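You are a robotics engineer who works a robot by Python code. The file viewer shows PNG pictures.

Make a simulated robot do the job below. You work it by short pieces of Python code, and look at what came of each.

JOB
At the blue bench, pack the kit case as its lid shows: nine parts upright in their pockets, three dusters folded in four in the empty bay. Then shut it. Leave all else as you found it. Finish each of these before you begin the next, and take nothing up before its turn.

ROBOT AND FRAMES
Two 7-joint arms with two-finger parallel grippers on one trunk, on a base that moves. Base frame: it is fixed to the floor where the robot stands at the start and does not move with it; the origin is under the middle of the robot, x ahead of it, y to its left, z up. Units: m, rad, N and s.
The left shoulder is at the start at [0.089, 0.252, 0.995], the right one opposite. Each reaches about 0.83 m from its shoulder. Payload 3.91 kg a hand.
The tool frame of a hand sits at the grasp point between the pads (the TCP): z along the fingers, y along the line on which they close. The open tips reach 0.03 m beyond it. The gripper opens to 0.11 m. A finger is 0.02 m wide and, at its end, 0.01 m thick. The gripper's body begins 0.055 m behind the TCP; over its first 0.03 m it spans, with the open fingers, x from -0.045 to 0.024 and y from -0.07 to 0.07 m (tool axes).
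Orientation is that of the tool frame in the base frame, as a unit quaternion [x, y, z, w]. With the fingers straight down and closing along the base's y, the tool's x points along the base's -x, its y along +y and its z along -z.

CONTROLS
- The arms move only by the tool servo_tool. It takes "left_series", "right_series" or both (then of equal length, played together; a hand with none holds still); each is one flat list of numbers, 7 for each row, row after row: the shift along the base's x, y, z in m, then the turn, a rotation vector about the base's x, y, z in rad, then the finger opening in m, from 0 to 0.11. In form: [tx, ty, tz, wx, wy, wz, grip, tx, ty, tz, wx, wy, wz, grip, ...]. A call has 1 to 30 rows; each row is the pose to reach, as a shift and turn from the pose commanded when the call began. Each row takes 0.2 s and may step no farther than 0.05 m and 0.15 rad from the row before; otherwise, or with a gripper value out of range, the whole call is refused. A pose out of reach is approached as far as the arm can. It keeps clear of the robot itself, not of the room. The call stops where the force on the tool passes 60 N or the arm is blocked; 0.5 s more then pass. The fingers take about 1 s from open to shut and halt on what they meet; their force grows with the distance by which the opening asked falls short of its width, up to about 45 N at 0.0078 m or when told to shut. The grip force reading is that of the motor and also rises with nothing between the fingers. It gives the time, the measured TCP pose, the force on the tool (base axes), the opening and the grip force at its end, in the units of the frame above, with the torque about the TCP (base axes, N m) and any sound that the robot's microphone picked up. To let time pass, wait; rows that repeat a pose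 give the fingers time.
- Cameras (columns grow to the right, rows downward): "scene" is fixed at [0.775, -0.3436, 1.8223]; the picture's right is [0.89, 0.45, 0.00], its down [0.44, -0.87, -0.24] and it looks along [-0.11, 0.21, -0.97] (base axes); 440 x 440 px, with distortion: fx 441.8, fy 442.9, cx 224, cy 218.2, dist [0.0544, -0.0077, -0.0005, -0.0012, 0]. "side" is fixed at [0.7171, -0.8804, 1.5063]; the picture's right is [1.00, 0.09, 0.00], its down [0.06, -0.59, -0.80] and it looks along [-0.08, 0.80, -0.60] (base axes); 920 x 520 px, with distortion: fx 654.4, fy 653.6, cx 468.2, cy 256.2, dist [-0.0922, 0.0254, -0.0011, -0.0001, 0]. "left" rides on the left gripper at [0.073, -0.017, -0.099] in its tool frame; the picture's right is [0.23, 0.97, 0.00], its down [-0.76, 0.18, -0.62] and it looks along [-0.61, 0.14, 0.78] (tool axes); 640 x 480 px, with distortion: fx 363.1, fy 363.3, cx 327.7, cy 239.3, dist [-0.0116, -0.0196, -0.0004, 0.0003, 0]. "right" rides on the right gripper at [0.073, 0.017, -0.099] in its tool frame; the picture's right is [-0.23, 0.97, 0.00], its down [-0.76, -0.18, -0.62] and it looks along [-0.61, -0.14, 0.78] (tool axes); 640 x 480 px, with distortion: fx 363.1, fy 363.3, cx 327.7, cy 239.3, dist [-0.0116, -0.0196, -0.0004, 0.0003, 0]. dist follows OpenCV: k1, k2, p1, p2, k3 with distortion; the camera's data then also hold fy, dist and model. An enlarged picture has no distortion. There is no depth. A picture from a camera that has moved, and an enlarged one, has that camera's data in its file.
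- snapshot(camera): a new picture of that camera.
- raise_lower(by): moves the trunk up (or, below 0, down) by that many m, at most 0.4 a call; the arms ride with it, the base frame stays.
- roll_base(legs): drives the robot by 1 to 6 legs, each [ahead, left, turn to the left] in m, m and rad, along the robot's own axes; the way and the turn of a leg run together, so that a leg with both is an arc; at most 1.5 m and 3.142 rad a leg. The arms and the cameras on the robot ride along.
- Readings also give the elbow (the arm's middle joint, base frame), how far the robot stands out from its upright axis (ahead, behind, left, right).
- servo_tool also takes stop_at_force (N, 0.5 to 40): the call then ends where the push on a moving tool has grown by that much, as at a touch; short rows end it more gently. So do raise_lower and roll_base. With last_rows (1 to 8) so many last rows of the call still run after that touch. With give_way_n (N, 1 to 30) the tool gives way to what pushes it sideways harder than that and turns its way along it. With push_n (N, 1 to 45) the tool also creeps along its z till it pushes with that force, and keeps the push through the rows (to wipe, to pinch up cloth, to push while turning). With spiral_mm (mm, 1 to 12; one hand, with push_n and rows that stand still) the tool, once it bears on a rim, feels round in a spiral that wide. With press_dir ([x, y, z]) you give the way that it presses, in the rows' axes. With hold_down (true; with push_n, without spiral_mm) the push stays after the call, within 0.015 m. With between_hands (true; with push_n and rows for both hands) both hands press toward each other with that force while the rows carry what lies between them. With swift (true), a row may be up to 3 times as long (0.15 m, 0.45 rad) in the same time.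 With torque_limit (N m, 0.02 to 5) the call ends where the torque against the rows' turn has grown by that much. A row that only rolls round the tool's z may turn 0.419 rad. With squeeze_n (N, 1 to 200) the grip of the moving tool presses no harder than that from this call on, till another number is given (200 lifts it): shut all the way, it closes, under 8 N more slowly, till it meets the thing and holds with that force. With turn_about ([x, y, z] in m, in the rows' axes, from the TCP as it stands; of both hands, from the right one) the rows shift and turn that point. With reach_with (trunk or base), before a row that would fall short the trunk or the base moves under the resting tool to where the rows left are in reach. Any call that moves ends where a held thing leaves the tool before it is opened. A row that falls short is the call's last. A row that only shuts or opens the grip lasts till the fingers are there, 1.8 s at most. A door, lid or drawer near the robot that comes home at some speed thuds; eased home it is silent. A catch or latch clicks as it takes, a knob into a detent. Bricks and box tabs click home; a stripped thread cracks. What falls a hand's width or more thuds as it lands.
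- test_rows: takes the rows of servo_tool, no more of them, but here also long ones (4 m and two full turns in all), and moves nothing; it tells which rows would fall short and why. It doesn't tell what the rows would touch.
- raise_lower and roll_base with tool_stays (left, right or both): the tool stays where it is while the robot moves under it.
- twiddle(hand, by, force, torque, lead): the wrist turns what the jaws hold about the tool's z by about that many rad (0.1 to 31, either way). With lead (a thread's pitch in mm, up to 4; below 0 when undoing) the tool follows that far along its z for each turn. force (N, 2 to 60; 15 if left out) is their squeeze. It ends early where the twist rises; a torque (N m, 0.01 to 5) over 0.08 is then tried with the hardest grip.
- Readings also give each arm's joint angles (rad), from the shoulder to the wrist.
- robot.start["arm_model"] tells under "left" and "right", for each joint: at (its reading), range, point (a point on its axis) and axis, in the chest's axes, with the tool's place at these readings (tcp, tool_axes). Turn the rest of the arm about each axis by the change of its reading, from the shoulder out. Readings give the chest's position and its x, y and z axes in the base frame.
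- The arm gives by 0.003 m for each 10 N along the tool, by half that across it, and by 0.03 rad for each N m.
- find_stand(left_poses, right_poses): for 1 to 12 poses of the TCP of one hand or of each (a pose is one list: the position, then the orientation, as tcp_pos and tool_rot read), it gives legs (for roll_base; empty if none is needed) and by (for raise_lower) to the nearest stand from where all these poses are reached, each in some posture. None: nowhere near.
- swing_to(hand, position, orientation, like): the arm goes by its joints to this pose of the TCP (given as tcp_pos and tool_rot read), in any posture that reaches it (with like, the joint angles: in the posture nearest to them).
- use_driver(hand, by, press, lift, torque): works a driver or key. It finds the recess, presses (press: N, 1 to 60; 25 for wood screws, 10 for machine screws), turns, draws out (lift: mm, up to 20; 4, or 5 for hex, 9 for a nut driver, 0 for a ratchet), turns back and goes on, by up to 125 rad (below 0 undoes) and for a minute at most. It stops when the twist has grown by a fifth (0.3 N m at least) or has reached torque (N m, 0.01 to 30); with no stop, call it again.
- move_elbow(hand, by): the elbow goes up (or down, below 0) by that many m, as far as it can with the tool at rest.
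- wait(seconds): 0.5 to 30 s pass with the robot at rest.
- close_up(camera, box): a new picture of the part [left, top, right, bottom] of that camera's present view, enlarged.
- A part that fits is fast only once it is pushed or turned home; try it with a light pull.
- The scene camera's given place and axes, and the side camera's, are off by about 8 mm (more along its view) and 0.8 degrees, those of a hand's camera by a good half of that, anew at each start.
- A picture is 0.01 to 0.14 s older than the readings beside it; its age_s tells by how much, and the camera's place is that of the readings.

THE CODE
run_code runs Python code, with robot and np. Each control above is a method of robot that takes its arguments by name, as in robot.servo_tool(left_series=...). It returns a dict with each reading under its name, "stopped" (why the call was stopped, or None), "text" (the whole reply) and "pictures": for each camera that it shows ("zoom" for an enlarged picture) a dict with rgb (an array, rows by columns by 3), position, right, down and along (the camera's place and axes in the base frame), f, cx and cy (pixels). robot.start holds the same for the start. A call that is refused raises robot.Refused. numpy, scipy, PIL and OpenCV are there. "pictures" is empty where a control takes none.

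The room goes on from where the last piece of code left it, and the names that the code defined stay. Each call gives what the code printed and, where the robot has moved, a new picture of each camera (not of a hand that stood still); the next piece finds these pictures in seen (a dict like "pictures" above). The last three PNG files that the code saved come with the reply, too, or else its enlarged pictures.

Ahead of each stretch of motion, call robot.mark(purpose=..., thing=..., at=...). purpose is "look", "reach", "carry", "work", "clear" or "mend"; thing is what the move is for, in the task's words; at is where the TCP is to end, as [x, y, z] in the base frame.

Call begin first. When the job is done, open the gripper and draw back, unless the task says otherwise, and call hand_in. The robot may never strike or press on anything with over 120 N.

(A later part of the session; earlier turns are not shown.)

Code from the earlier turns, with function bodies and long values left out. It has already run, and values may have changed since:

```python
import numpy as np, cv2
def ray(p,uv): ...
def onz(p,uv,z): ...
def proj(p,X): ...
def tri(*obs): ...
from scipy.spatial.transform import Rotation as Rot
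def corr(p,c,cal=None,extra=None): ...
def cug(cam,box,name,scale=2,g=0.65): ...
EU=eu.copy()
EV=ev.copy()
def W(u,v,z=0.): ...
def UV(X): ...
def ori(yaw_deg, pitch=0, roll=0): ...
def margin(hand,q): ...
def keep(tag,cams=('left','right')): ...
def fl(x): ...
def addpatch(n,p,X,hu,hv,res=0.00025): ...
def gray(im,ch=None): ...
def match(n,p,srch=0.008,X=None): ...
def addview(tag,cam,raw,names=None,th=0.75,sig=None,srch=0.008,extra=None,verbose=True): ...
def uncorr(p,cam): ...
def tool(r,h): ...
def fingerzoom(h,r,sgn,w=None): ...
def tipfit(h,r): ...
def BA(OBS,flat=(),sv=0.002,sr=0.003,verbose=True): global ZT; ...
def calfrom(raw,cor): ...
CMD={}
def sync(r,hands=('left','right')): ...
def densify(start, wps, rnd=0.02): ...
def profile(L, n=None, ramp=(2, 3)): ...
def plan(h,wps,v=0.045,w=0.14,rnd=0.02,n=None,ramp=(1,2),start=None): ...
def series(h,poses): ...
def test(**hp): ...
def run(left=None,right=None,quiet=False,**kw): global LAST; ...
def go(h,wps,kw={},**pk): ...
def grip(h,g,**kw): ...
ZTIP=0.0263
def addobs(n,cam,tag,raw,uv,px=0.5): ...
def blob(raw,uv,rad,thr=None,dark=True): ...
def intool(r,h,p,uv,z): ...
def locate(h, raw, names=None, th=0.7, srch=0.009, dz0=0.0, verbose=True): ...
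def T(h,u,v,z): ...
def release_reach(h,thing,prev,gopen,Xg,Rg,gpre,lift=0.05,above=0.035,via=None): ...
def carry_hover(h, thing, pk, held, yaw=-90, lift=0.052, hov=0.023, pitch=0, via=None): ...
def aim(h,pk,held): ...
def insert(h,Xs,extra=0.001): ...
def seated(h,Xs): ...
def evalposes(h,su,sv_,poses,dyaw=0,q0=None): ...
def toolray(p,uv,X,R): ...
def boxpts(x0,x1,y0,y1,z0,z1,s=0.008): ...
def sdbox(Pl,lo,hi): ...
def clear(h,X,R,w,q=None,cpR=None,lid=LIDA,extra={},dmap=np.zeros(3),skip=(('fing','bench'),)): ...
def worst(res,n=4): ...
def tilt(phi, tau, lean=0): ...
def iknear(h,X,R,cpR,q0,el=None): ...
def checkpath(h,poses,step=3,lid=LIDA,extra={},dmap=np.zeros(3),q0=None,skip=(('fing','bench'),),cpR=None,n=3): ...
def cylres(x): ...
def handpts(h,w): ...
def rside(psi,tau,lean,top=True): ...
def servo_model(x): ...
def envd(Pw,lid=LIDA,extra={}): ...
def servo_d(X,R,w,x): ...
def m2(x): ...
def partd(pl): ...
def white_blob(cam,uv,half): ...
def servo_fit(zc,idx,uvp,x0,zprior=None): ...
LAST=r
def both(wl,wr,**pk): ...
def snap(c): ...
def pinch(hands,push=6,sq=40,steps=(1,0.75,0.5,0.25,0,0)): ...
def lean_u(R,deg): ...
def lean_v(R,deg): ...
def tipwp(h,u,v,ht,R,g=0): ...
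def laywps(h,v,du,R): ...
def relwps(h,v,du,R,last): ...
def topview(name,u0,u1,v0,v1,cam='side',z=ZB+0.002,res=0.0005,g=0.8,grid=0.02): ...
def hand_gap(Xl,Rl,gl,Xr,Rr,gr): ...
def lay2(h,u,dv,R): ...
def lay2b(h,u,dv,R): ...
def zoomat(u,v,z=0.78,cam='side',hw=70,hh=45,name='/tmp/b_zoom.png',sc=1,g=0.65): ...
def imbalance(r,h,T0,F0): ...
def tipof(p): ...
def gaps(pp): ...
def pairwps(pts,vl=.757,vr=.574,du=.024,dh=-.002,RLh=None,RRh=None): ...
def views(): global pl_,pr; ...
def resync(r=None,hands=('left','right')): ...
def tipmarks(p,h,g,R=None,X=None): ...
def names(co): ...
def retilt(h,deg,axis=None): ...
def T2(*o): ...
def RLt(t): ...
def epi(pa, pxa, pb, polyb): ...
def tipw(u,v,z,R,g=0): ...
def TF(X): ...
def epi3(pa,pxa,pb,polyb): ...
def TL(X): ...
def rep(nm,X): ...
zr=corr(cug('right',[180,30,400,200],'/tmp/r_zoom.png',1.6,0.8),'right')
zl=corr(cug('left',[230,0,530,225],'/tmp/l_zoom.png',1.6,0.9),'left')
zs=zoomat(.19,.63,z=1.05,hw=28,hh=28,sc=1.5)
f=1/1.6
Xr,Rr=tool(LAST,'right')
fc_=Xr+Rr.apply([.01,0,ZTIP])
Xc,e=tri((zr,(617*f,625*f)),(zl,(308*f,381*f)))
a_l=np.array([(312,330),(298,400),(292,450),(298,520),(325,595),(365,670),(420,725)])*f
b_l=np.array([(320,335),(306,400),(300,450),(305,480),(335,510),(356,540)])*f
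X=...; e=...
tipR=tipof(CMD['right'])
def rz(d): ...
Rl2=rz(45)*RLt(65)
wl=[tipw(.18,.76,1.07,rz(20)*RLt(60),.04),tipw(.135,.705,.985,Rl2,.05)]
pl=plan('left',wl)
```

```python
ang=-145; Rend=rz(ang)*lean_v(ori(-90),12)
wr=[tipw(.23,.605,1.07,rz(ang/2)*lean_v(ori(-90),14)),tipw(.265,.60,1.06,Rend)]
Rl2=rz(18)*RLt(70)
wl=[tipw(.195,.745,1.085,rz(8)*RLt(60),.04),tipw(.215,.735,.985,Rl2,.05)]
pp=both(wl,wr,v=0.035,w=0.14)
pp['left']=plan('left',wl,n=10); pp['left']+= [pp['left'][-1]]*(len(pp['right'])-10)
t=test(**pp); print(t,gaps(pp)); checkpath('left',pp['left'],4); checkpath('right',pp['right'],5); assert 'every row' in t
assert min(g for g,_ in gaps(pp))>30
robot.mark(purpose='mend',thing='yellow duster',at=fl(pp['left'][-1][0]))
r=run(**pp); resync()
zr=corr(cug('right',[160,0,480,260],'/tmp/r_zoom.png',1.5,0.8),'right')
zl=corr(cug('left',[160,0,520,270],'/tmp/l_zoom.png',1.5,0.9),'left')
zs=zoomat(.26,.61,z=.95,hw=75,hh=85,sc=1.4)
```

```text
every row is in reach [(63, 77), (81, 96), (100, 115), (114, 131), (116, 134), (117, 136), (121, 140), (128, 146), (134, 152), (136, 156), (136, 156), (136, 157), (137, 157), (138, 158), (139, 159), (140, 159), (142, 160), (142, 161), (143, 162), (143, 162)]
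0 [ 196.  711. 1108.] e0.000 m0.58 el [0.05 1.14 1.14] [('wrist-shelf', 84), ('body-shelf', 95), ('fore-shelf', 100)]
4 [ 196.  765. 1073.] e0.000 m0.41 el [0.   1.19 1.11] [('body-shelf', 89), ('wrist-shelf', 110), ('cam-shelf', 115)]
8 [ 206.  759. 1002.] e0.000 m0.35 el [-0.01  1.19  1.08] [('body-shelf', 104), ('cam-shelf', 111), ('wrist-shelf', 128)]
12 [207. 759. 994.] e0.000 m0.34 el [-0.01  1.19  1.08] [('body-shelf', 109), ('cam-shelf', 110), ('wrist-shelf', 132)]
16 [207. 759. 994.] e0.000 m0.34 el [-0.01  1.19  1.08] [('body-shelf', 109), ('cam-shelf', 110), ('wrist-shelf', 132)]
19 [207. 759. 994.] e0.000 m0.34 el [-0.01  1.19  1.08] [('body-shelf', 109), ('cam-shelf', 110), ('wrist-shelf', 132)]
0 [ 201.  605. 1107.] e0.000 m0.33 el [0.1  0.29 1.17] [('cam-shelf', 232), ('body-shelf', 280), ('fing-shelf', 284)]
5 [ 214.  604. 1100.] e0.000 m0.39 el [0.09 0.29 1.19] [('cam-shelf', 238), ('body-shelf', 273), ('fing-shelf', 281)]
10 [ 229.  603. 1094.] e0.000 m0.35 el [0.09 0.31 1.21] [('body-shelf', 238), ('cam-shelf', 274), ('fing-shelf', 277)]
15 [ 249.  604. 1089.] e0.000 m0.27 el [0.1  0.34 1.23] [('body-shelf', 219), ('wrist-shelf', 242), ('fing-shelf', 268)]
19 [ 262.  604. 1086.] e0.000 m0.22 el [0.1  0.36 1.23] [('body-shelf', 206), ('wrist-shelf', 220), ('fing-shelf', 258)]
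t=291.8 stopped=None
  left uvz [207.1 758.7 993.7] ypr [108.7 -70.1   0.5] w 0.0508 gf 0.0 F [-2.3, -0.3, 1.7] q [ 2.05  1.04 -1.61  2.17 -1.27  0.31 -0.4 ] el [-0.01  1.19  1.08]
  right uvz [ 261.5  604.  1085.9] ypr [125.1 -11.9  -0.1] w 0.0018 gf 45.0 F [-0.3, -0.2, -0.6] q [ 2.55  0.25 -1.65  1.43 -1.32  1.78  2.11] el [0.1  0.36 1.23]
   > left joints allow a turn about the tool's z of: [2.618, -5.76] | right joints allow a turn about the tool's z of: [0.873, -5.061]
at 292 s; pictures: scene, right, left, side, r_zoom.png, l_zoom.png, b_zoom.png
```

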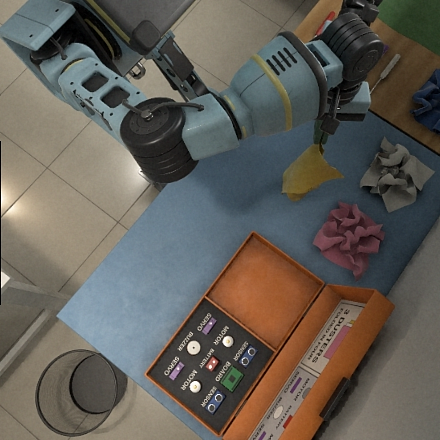

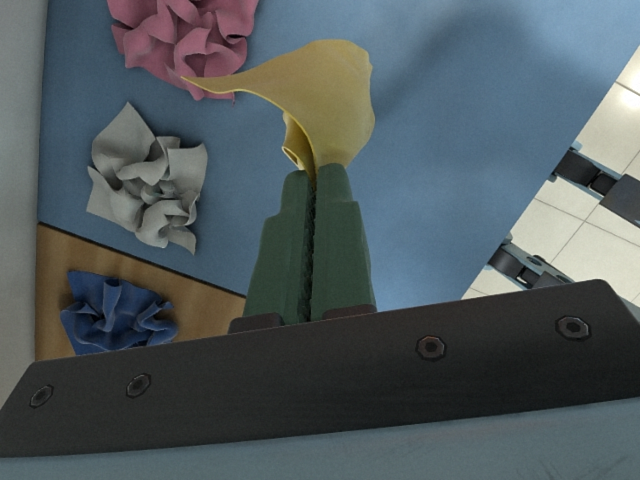

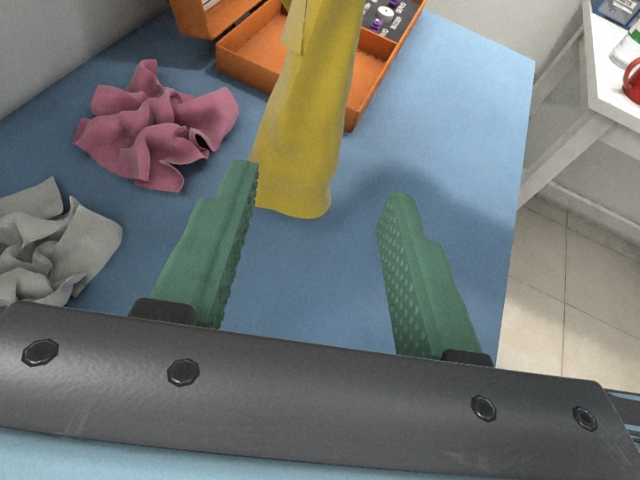

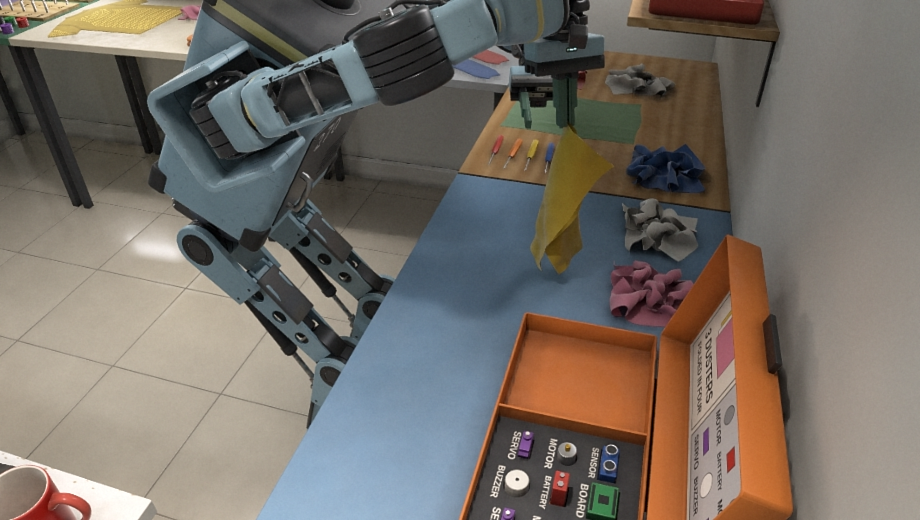

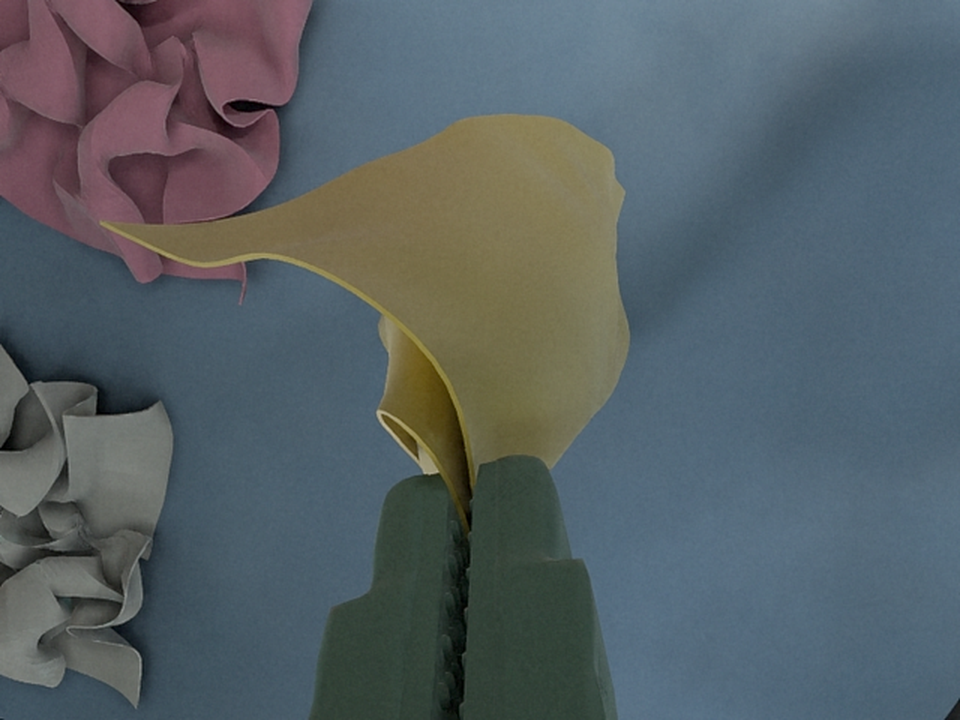

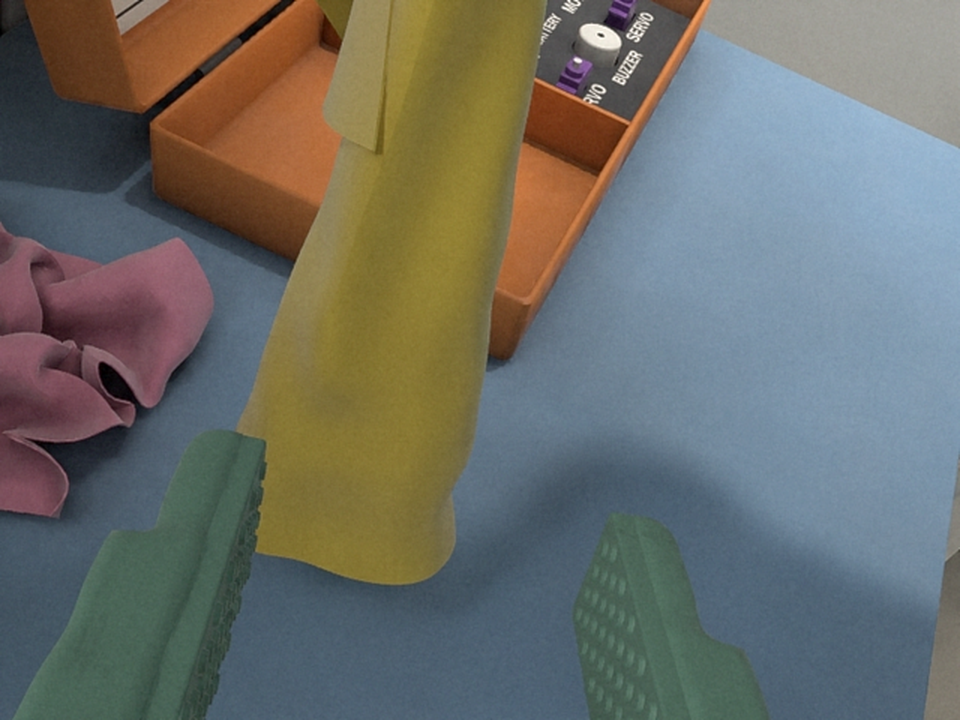

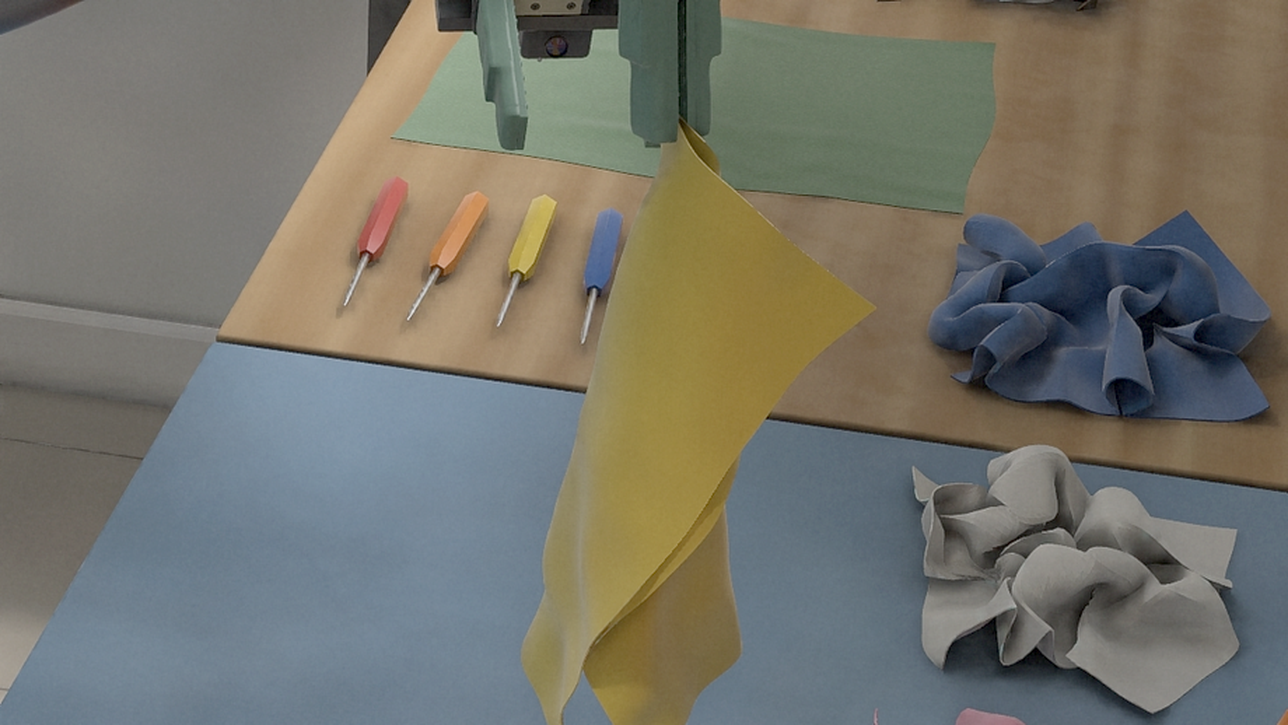

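```python
f=1/1.5
Ac=tri((zr,(100*f,222*f)),(zs,(876/1.4,309/1.4)))[0]; print('a',np.round(UV(Ac)*1000))
tipR=tipof(CMD['right']); Rend=rz(72)*CMD['right'][1]
tipN=W(.205,.60,1.065); An=tipN+rz(72).apply(Ac-tipR); an=UV(An); print('a after',np.round(an*1000))
wr=[tipw(.205,.60,1.065,Rend)]
Rl2=rz(12)*RLt(55)
wl=[tipw(an[0]-.008,an[1]+.04,an[2]+.022,Rl2,.05)]
pp=both(wl,wr,v=0.035,w=0.14)
t=test(**pp); print(t,gaps(pp)); checkpath('left',pp['left'],4); checkpath('right',pp['right'],5); assert 'every row' in t
assert min(g for g,_ in gaps(pp))>30
robot.mark(purpose='mend',thing='yellow duster',at=fl(pp['left'][-1][0]))
r=run(**pp); resync()
zr=corr(cug('right',[100,0,420,240],'/tmp/r_zoom.png',1.5,0.8),'right')
zl=corr(cug('left',[160,0,520,270],'/tmp/l_zoom.png',1.5,0.9),'left')
zc=zoomat(.23,.66,z=1.0,cam='scene',hw=35,hh=35,name='/tmp/c_zoom.png',sc=1.5)
```

```text
a [348. 594. 997.]
a after [ 236.  678. 1002.]
every row is in reach [(141, 159), (136, 154), (130, 149), (124, 145), (118, 141), (114, 137), (111, 134), (107, 131), (105, 128), (102, 127), (100, 126)]
0 [208. 757. 997.] e0.000 m0.35 el [-0.    1.19  1.08] [('body-shelf', 105), ('cam-shelf', 110), ('wrist-shelf', 128)]
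4 [ 215.  749. 1015.] e0.000 m0.41 el [0.01 1.18 1.1 ] [('body-shelf', 87), ('wrist-shelf', 105), ('cam-shelf', 108)]
8 [ 222.  741. 1034.] e0.000 m0.48 el [0.03 1.16 1.12] [('body-shelf', 79), ('wrist-shelf', 89), ('cam-shelf', 107)]
10 [ 224.  739. 1039.] e0.000 m0.51 el [0.04 1.16 1.13] [('body-shelf', 76), ('wrist-shelf', 84), ('fore-shelf', 105)]
0 [ 257.  604. 1086.] e0.000 m0.24 el [0.1  0.36 1.23] [('body-shelf', 208), ('wrist-shelf', 226), ('fing-shelf', 261)]
5 [ 226.  601. 1089.] e0.000 m0.31 el [0.09 0.32 1.22] [('body-shelf', 237), ('wrist-shelf', 265), ('fing-shelf', 282)]
10 [ 200.  598. 1091.] e0.000 m0.35 el [0.09 0.29 1.21] [('body-shelf', 259), ('cam-shelf', 272), ('fing-shelf', 292)]
t=294.9 stopped=None
  left uvz [ 224.5  739.  1038.9] ypr [101.8 -55.2  -0.4] w 0.0508 gf 0.0 F [-2.3, -0.3, 1.7] q [ 2.25  0.87 -1.56  2.   -1.16  0.71 -0.35] el [0.04 1.16 1.12]
  right uvz [ 200.8  598.3 1090.3] ypr [-162.9  -11.8    0.2] w 0.0018 gf 44.9 F [0.0, 0.0, 0.0] q [ 2.49  0.46 -1.46  1.81 -1.35  1.66  1.08] el [0.09 0.3  1.21]
   > left joints allow a turn about the tool's z of: [2.793, -4.363] | right joints allow a turn about the tool's z of: [1.92, -4.014]
at 296 s; pictures: scene, right, left, side, r_zoom.png, l_zoom.png, c_zoom.png
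```

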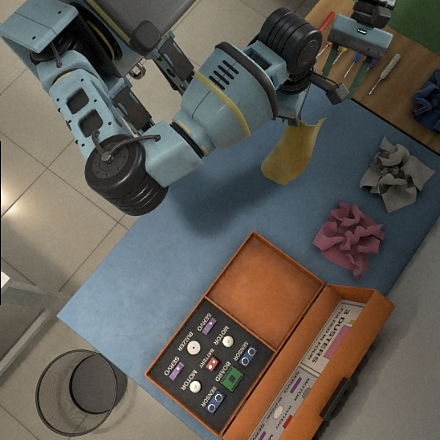

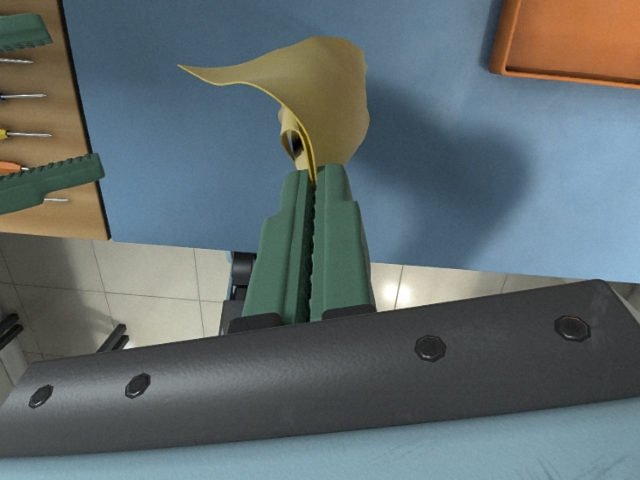

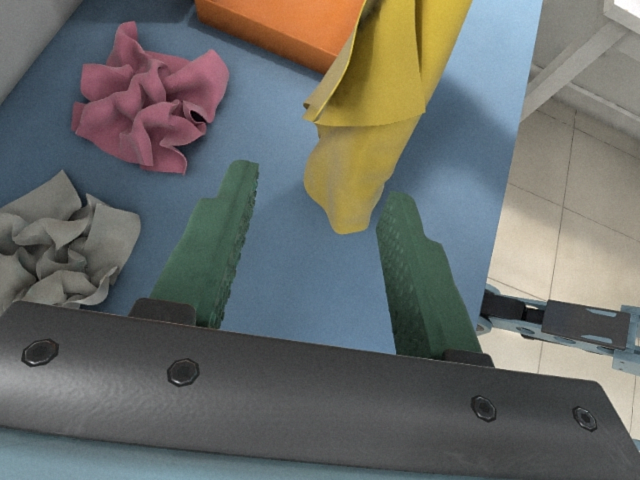

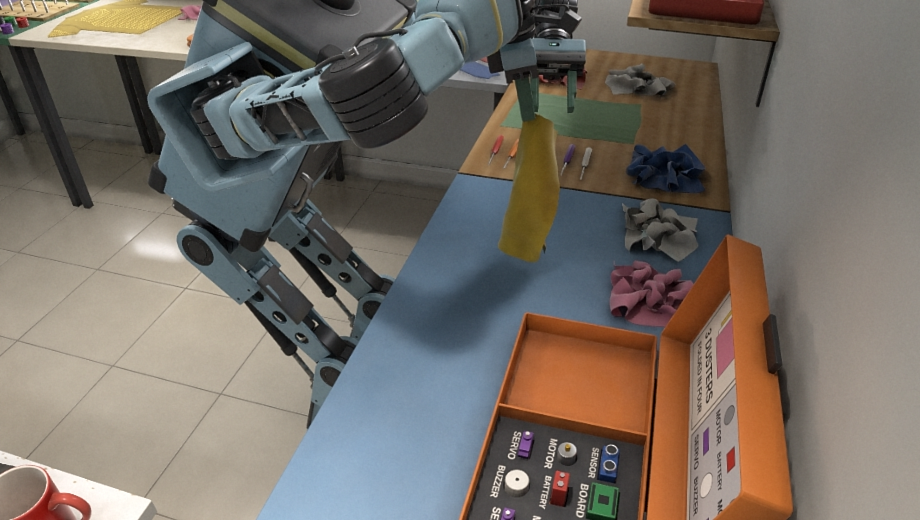

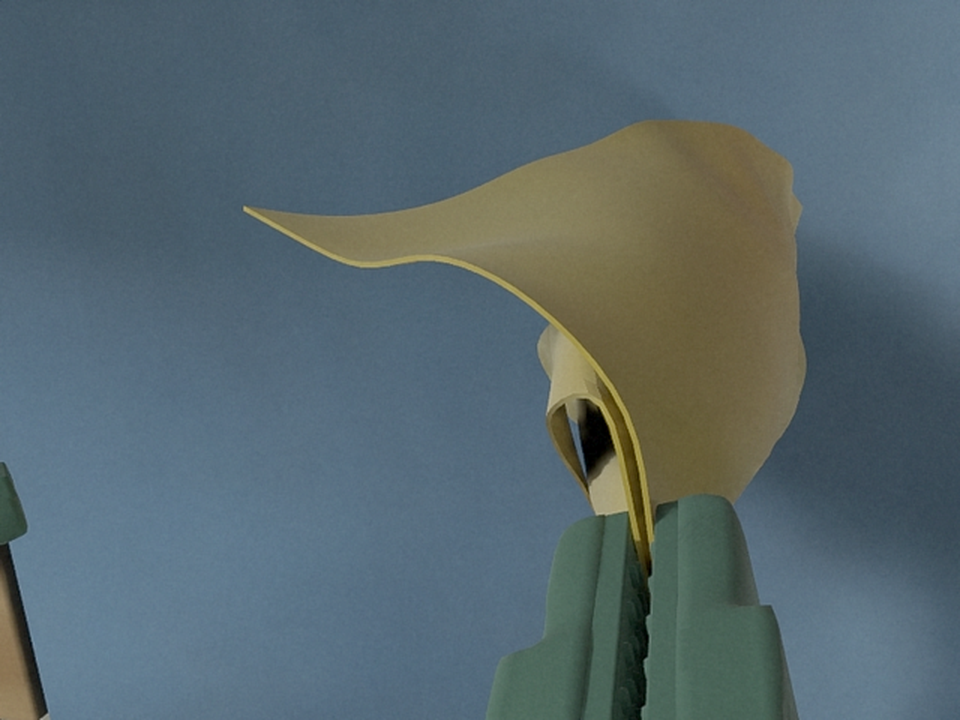

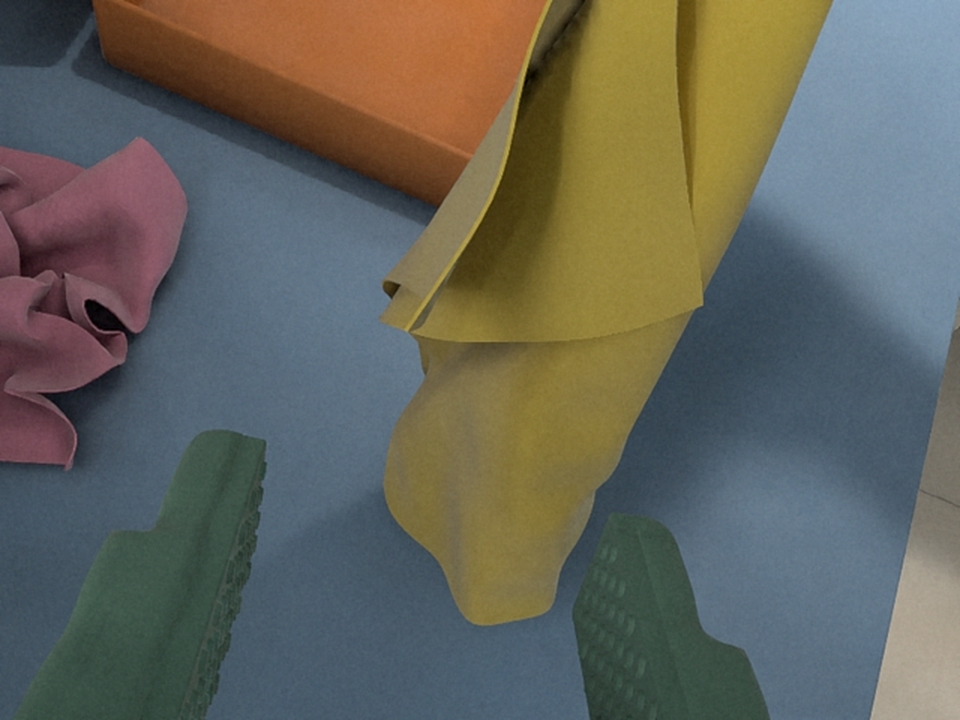

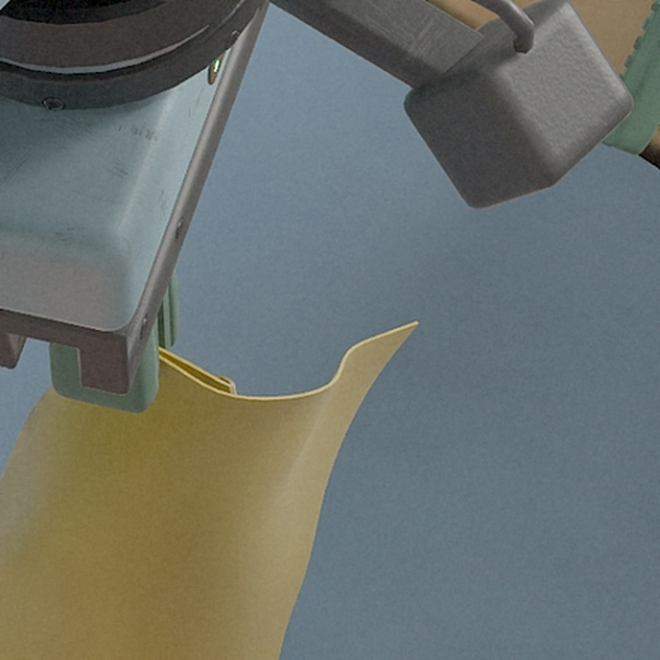

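```python
f=1/1.5; Xl,Rl=tool(LAST,'left'); tipR=tipof(CMD['right'])
Ac,e=tri((zr,(244*f,208*f)),(zl,(407*f,332*f)),(zc,(417*f,322*f))); rep('a',Ac); print(e)
o,d=ray(zl,(703*f,305*f))
for t_ in np.arange(.19,.29,.01):
    X=o+d*t_; print(round(t_,2),np.round(UV(X)*1000),'from pinch',round(1000*np.linalg.norm(X-tipR)),'right cam px',np.round(proj(zr,[X])[0]*1.5))
ret_r=np.array([(548,415),(553,440),(570,468),(590,497),(610,540)])*f
for px in[(675,5),(678,90),(688,190)]:
    X=epi3(zl,(px[0]*f,px[1]*f),zr,ret_r); rep('b top',X)
zs=zoomat(.2,.61,z=.95,hw=75,hh=85,sc=1.4)
```

```text
a [ 245.  673. 1006.] [11.8 -5.8 75. ]
[0.0037, 0.0015, 0.0034]
0.19 [ 198.  651. 1018.] from pinch 70 right cam px [389. 503.]
0.2 [ 196.  645. 1011.] from pinch 71 right cam px [436. 504.]
0.21 [ 194.  638. 1003.] from pinch 73 right cam px [480. 505.]
0.22 [192. 632. 996.] from pinch 77 right cam px [521. 507.]
0.23 [191. 625. 989.] from pinch 82 right cam px [559. 508.]
0.24 [189. 619. 981.] from pinch 87 right cam px [595. 509.]
0.25 [187. 612. 974.] from pinch 93 right cam px [629. 510.]
0.26 [185. 606. 967.] from pinch 100 right cam px [660. 511.]
0.27 [183. 599. 959.] from pinch 108 right cam px [690. 512.]
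0.28 [182. 593. 952.] from pinch 116 right cam px [718. 513.]
b top [ 222.  619. 1043.] [69.9 27.3 93.7]
b top [ 217.  621. 1030.] [57.7 32.3 98.7]
b top [ 206.  621. 1011.] [ 40.8  43.  107.6]
at 296 s; pictures: b_zoom.png
```

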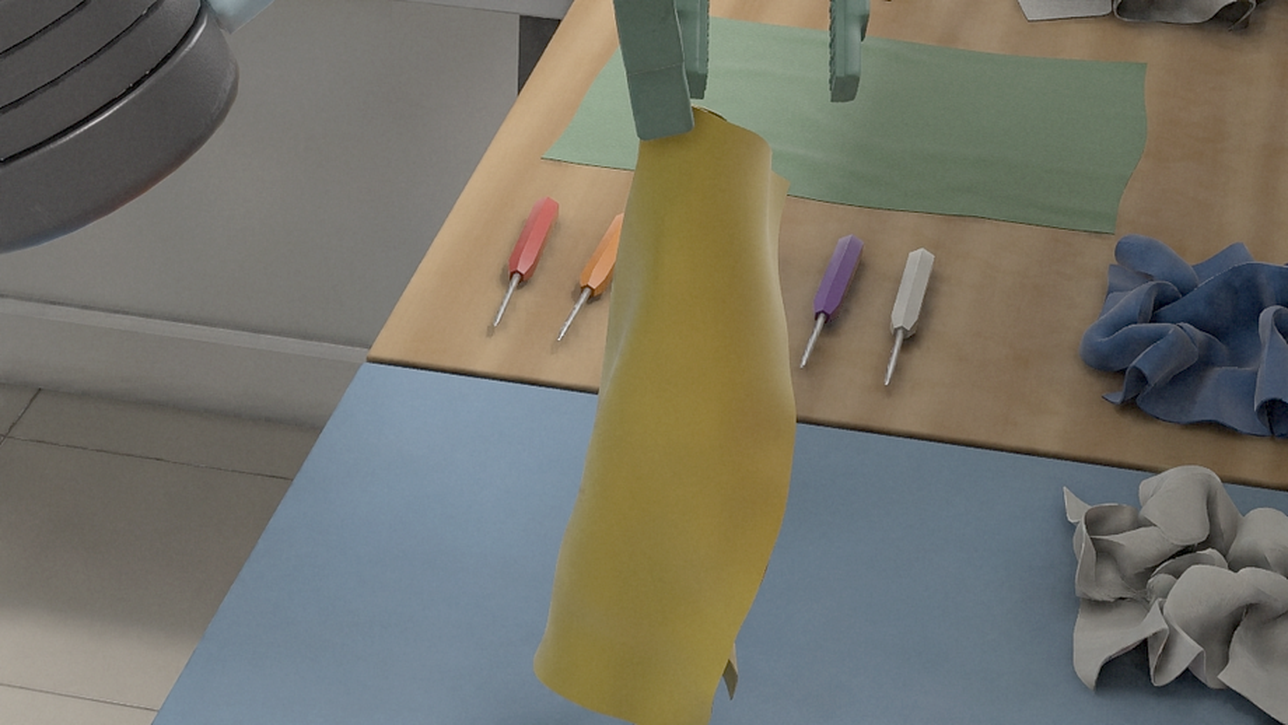

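```python
Rk=rz(12)*RLt(70); ey=Rk.apply([0,1,0]); print('y dir',ey@EU,ey@EV)
def nearwp(u,v,z,g):
    # place the inner face of the near (-u) fingertip at (u,v,z)
    s=1 if ey@EU<0 else -1
    c=W(u,v,z)-s*ey*g/2
    return (c-Rk.apply([0,0,ZTIP]),Rk,g)
w1=[nearwp(.172,.665,1.012,.088),nearwp(.183,.600,.990,.088)]
p1=plan('left',w1,v=0.025,w=0.12)
w2=[nearwp(.203,.603,.990,.066),nearwp(.222,.622,.992,.046),nearwp(.228,.645,.995,.036)]
p2=plan('left',w2,v=0.012,start=p1[-1])
t=test(left=p1+p2); print(t,[int(1000*hand_gap(*a,*CMD['right'])[0]) for a in p1+p2]); checkpath('left',p1+p2,4); assert 'every row' in t
```

```text
y dir -0.9781476007338058 -0.20791169081775945
every row is in reach [91, 77, 64, 58, 56, 51, 54, 58, 62, 65, 67, 68]
0 [ 220.  726. 1033.] e0.000 m0.48 el [0.04 1.16 1.11] [('body-shelf', 88), ('wrist-shelf', 90), ('fore-shelf', 109)]
4 [ 219.  643. 1002.] e0.000 m0.51 el [0.08 1.11 1.1 ] [('fore-shelf', 109), ('wrist-shelf', 113), ('body-shelf', 146)]
8 [ 237.  652. 1001.] e0.000 m0.57 el [0.08 1.11 1.08] [('wrist-shelf', 95), ('fore-shelf', 96), ('body-shelf', 128)]
11 [ 240.  673. 1004.] e0.000 m0.56 el [0.07 1.12 1.07] [('wrist-shelf', 84), ('fore-shelf', 96), ('body-shelf', 110)]
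at 296 s; pictures: scene, side
```

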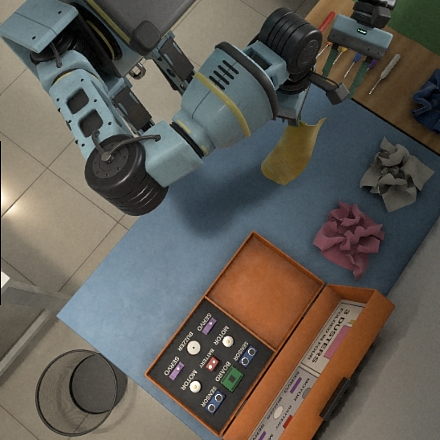

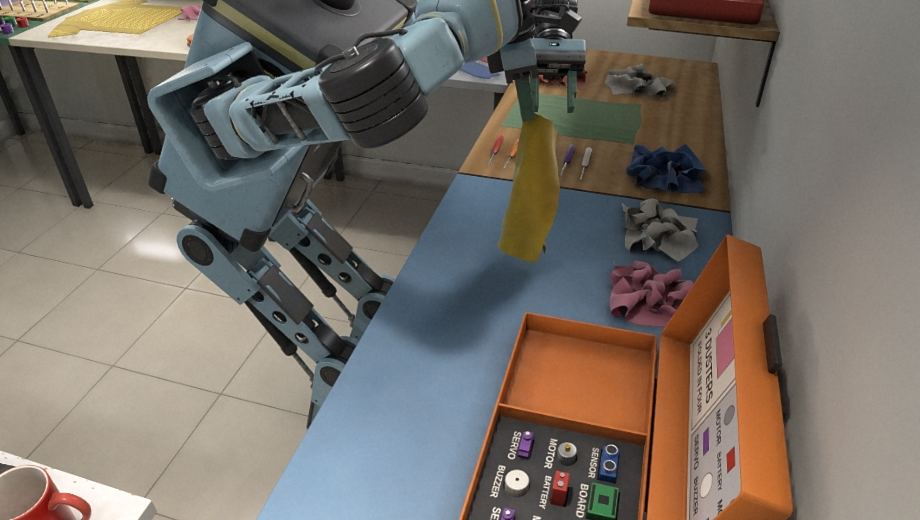

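```python
robot.mark(purpose='mend',thing='yellow duster',at=fl(p1[-1][0]))
r=run(left=p1)
zr=corr(cug('right',[100,0,420,240],'/tmp/r_zoom.png',1.5,0.8),'right')
zl=corr(cug('left',[160,20,540,305],'/tmp/l_zoom.png',1.5,0.9),'left')
zs=zoomat(.21,.61,z=.99,hw=45,hh=45,sc=1.4)
```

```text
t=297.6 stopped=None
  left uvz [220.1 633.  998.9] ypr [102.5 -69.8   0.7] w 0.0878 gf 0.0 F [-2.5, 0.0, 1.7] q [ 2.18  0.64 -1.74  1.99 -1.47  0.22 -0.1 ] el [0.08 1.1  1.11]
   > left joints allow a turn about the tool's z of: [2.793, -5.76]
at 298 s; pictures: scene, left, side, r_zoom.png, l_zoom.png, b_zoom.png
```

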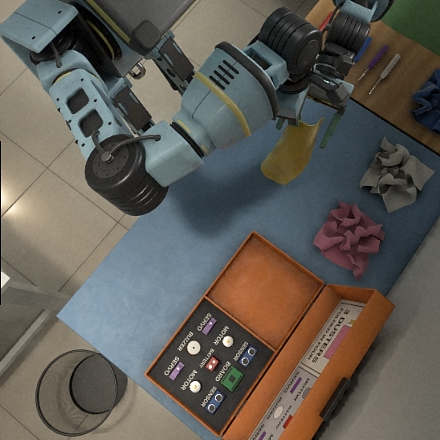

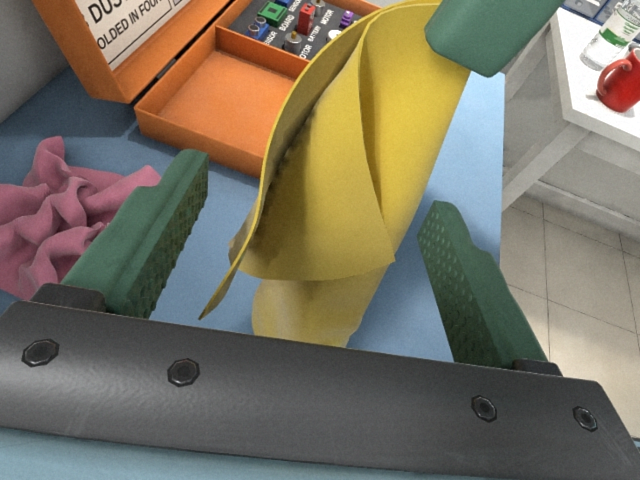

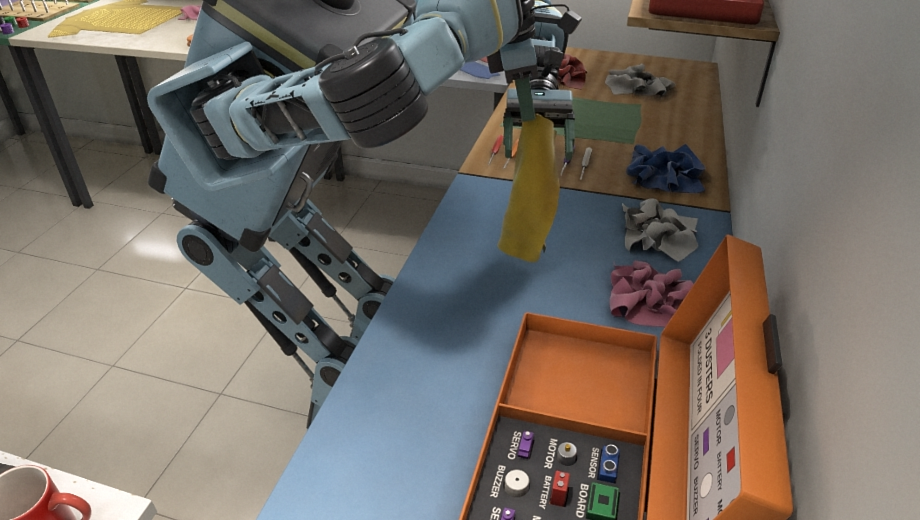

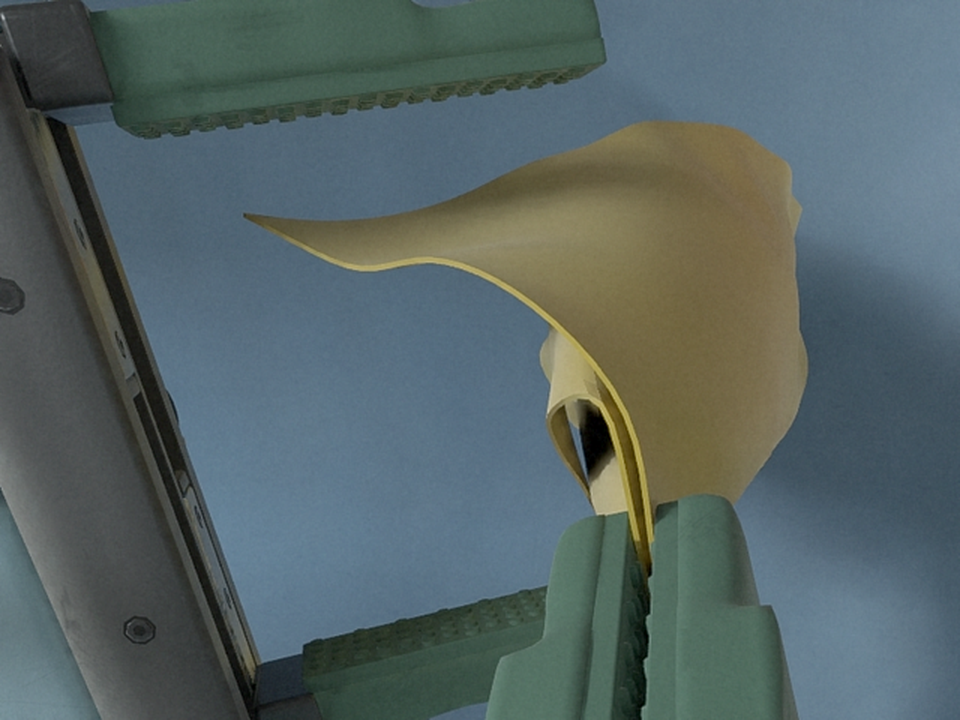

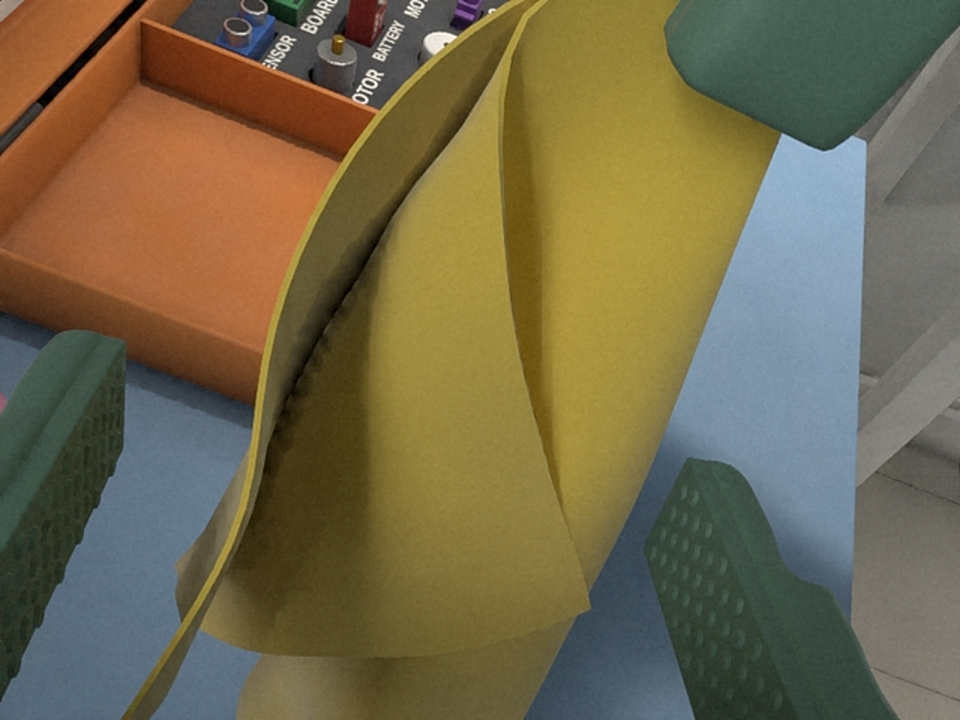

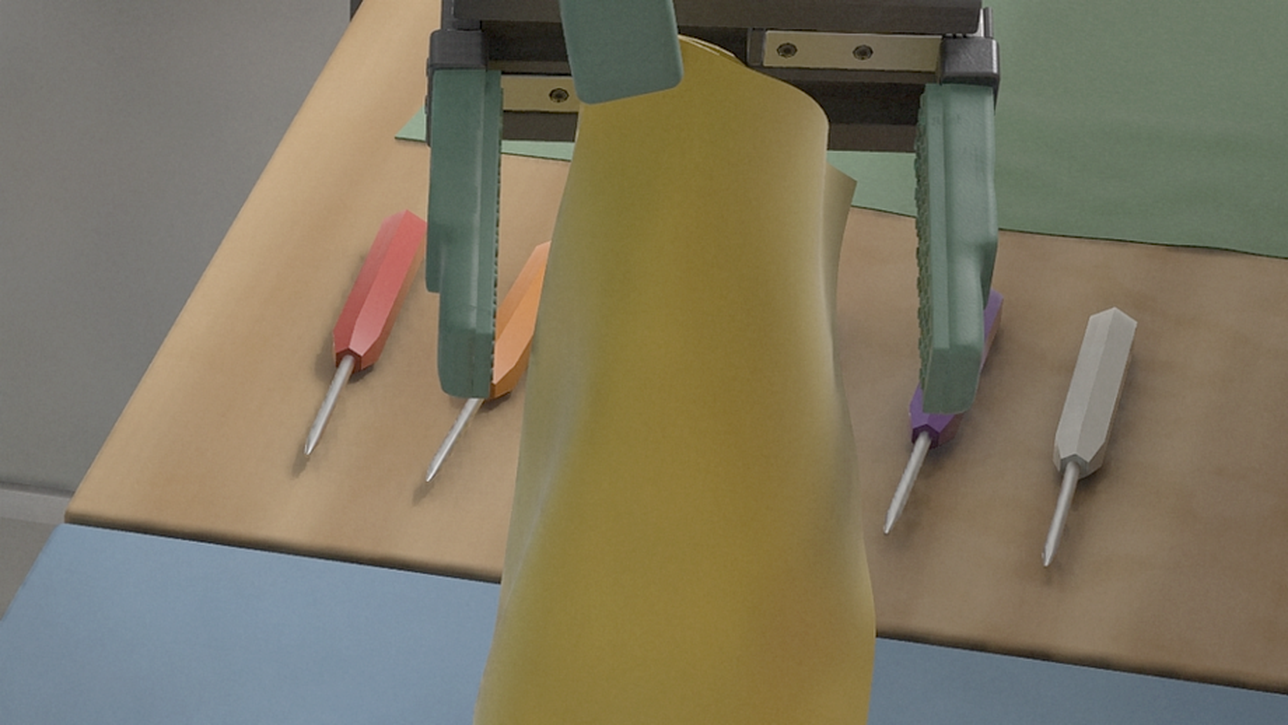

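```python
f=1/1.5; Xl,Rl=tool(LAST,'left')
o2,d2=ray(zl,(590*f,608*f))
A_=np.array([d,-d2]).T; tt=np.linalg.lstsq(A_,o2-o,rcond=None)[0]; rep('b corner',o+d*tt[0]); print(np.linalg.norm(o+d*tt[0]-o2-d2*tt[1]))
bt_l=np.array([(515,35),(503,75),(500,150),(508,270),(530,400),(560,510),(590,608)])*f
for px in[(575,398),(553,408),(548,425),(556,447),(572,472),(588,495)]:
    rep('b top',epi3(zr,(px[0]*f,px[1]*f),zl,bt_l))
# wrap silhouette seen through the gap (right camera) 
for z_ in(1.03,1.015,1.0):
    print(z_,'wrap edge',np.round(UV(onz(zr,(583*f,450*f),z_))*1000),np.round(UV(onz(zr,(592*f,500*f),z_))*1000),'b edge',np.round(UV(onz(zr,(556*f,447*f),z_))*1000))
print('near tip', np.round(UV(Xl+Rl.apply([0,.044,ZTIP]))*1000), proj(zr,[Xl+Rl.apply([.01,-.044,ZTIP]),Xl+Rl.apply([-.01,-.044,ZTIP])])*1.5)
```

```text
b corner [187. 613. 975.] [-18.2  36.1  20.2]
0.0002414542197631157
b top [ 224.  615. 1044.] [48.4  0.   1.5]
b top [ 222.  619. 1040.] [43.7  1.6 -1.2]
b top [ 217.  621. 1033.] [36.   5.3 -1.2]
b top [ 211.  621. 1022.] [24.8 11.1  1.1]
b top [ 203.  620. 1008.] [11.4 18.9  5.2]
b top [195. 619. 993.] [-2.3 27.1  9.8]
1.03 wrap edge [ 213.  616. 1030.] [ 205.  614. 1030.] b edge [ 213.  620. 1030.]
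1.015 wrap edge [ 209.  618. 1015.] [ 201.  616. 1015.] b edge [ 210.  622. 1015.]
1.0 wrap edge [ 206.  620. 1000.] [ 196.  618. 1000.] b edge [ 206.  625. 1000.]
near tip [182. 600. 990.] [[624.9273  64.2111]
 [597.7451  80.1222]]
at 298 s; pictures: none, as the robot has not moved
```

```python
w2=[nearwp(.183,.611,1.001,.086),nearwp(.207,.612,1.001,.062),nearwp(.222,.622,1.001,.047),nearwp(.228,.636,1.001,.040)]
p2=plan('left',w2,v=0.009,rnd=0.004)
print(len(p2),[int(1000*hand_gap(*a,*CMD['right'])[0]) for a in p2])
robot.mark(purpose='mend',thing='yellow duster',at=fl(p2[-1][0]))
r=run(left=p2)
zr=corr(cug('right',[100,0,420,240],'/tmp/r_zoom.png',1.5,0.8),'right')
zl=corr(cug('left',[160,20,540,305],'/tmp/l_zoom.png',1.5,0.9),'left')
```

```text
7 [52, 51, 49, 51, 55, 58, 59]
t=299.2 stopped=None
  left uvz [ 241.7  664.1 1010.8] ypr [102.6 -69.8   0.6] w 0.0420 gf 0.1 F [-2.4, -0.4, 1.5] q [ 2.06  0.72 -1.57  1.94 -1.24  0.37 -0.39] el [0.07 1.12 1.08]
   > left joints allow a turn about the tool's z of: [2.618, -5.585]
at 301 s; pictures: scene, left, side, r_zoom.png, l_zoom.png
```

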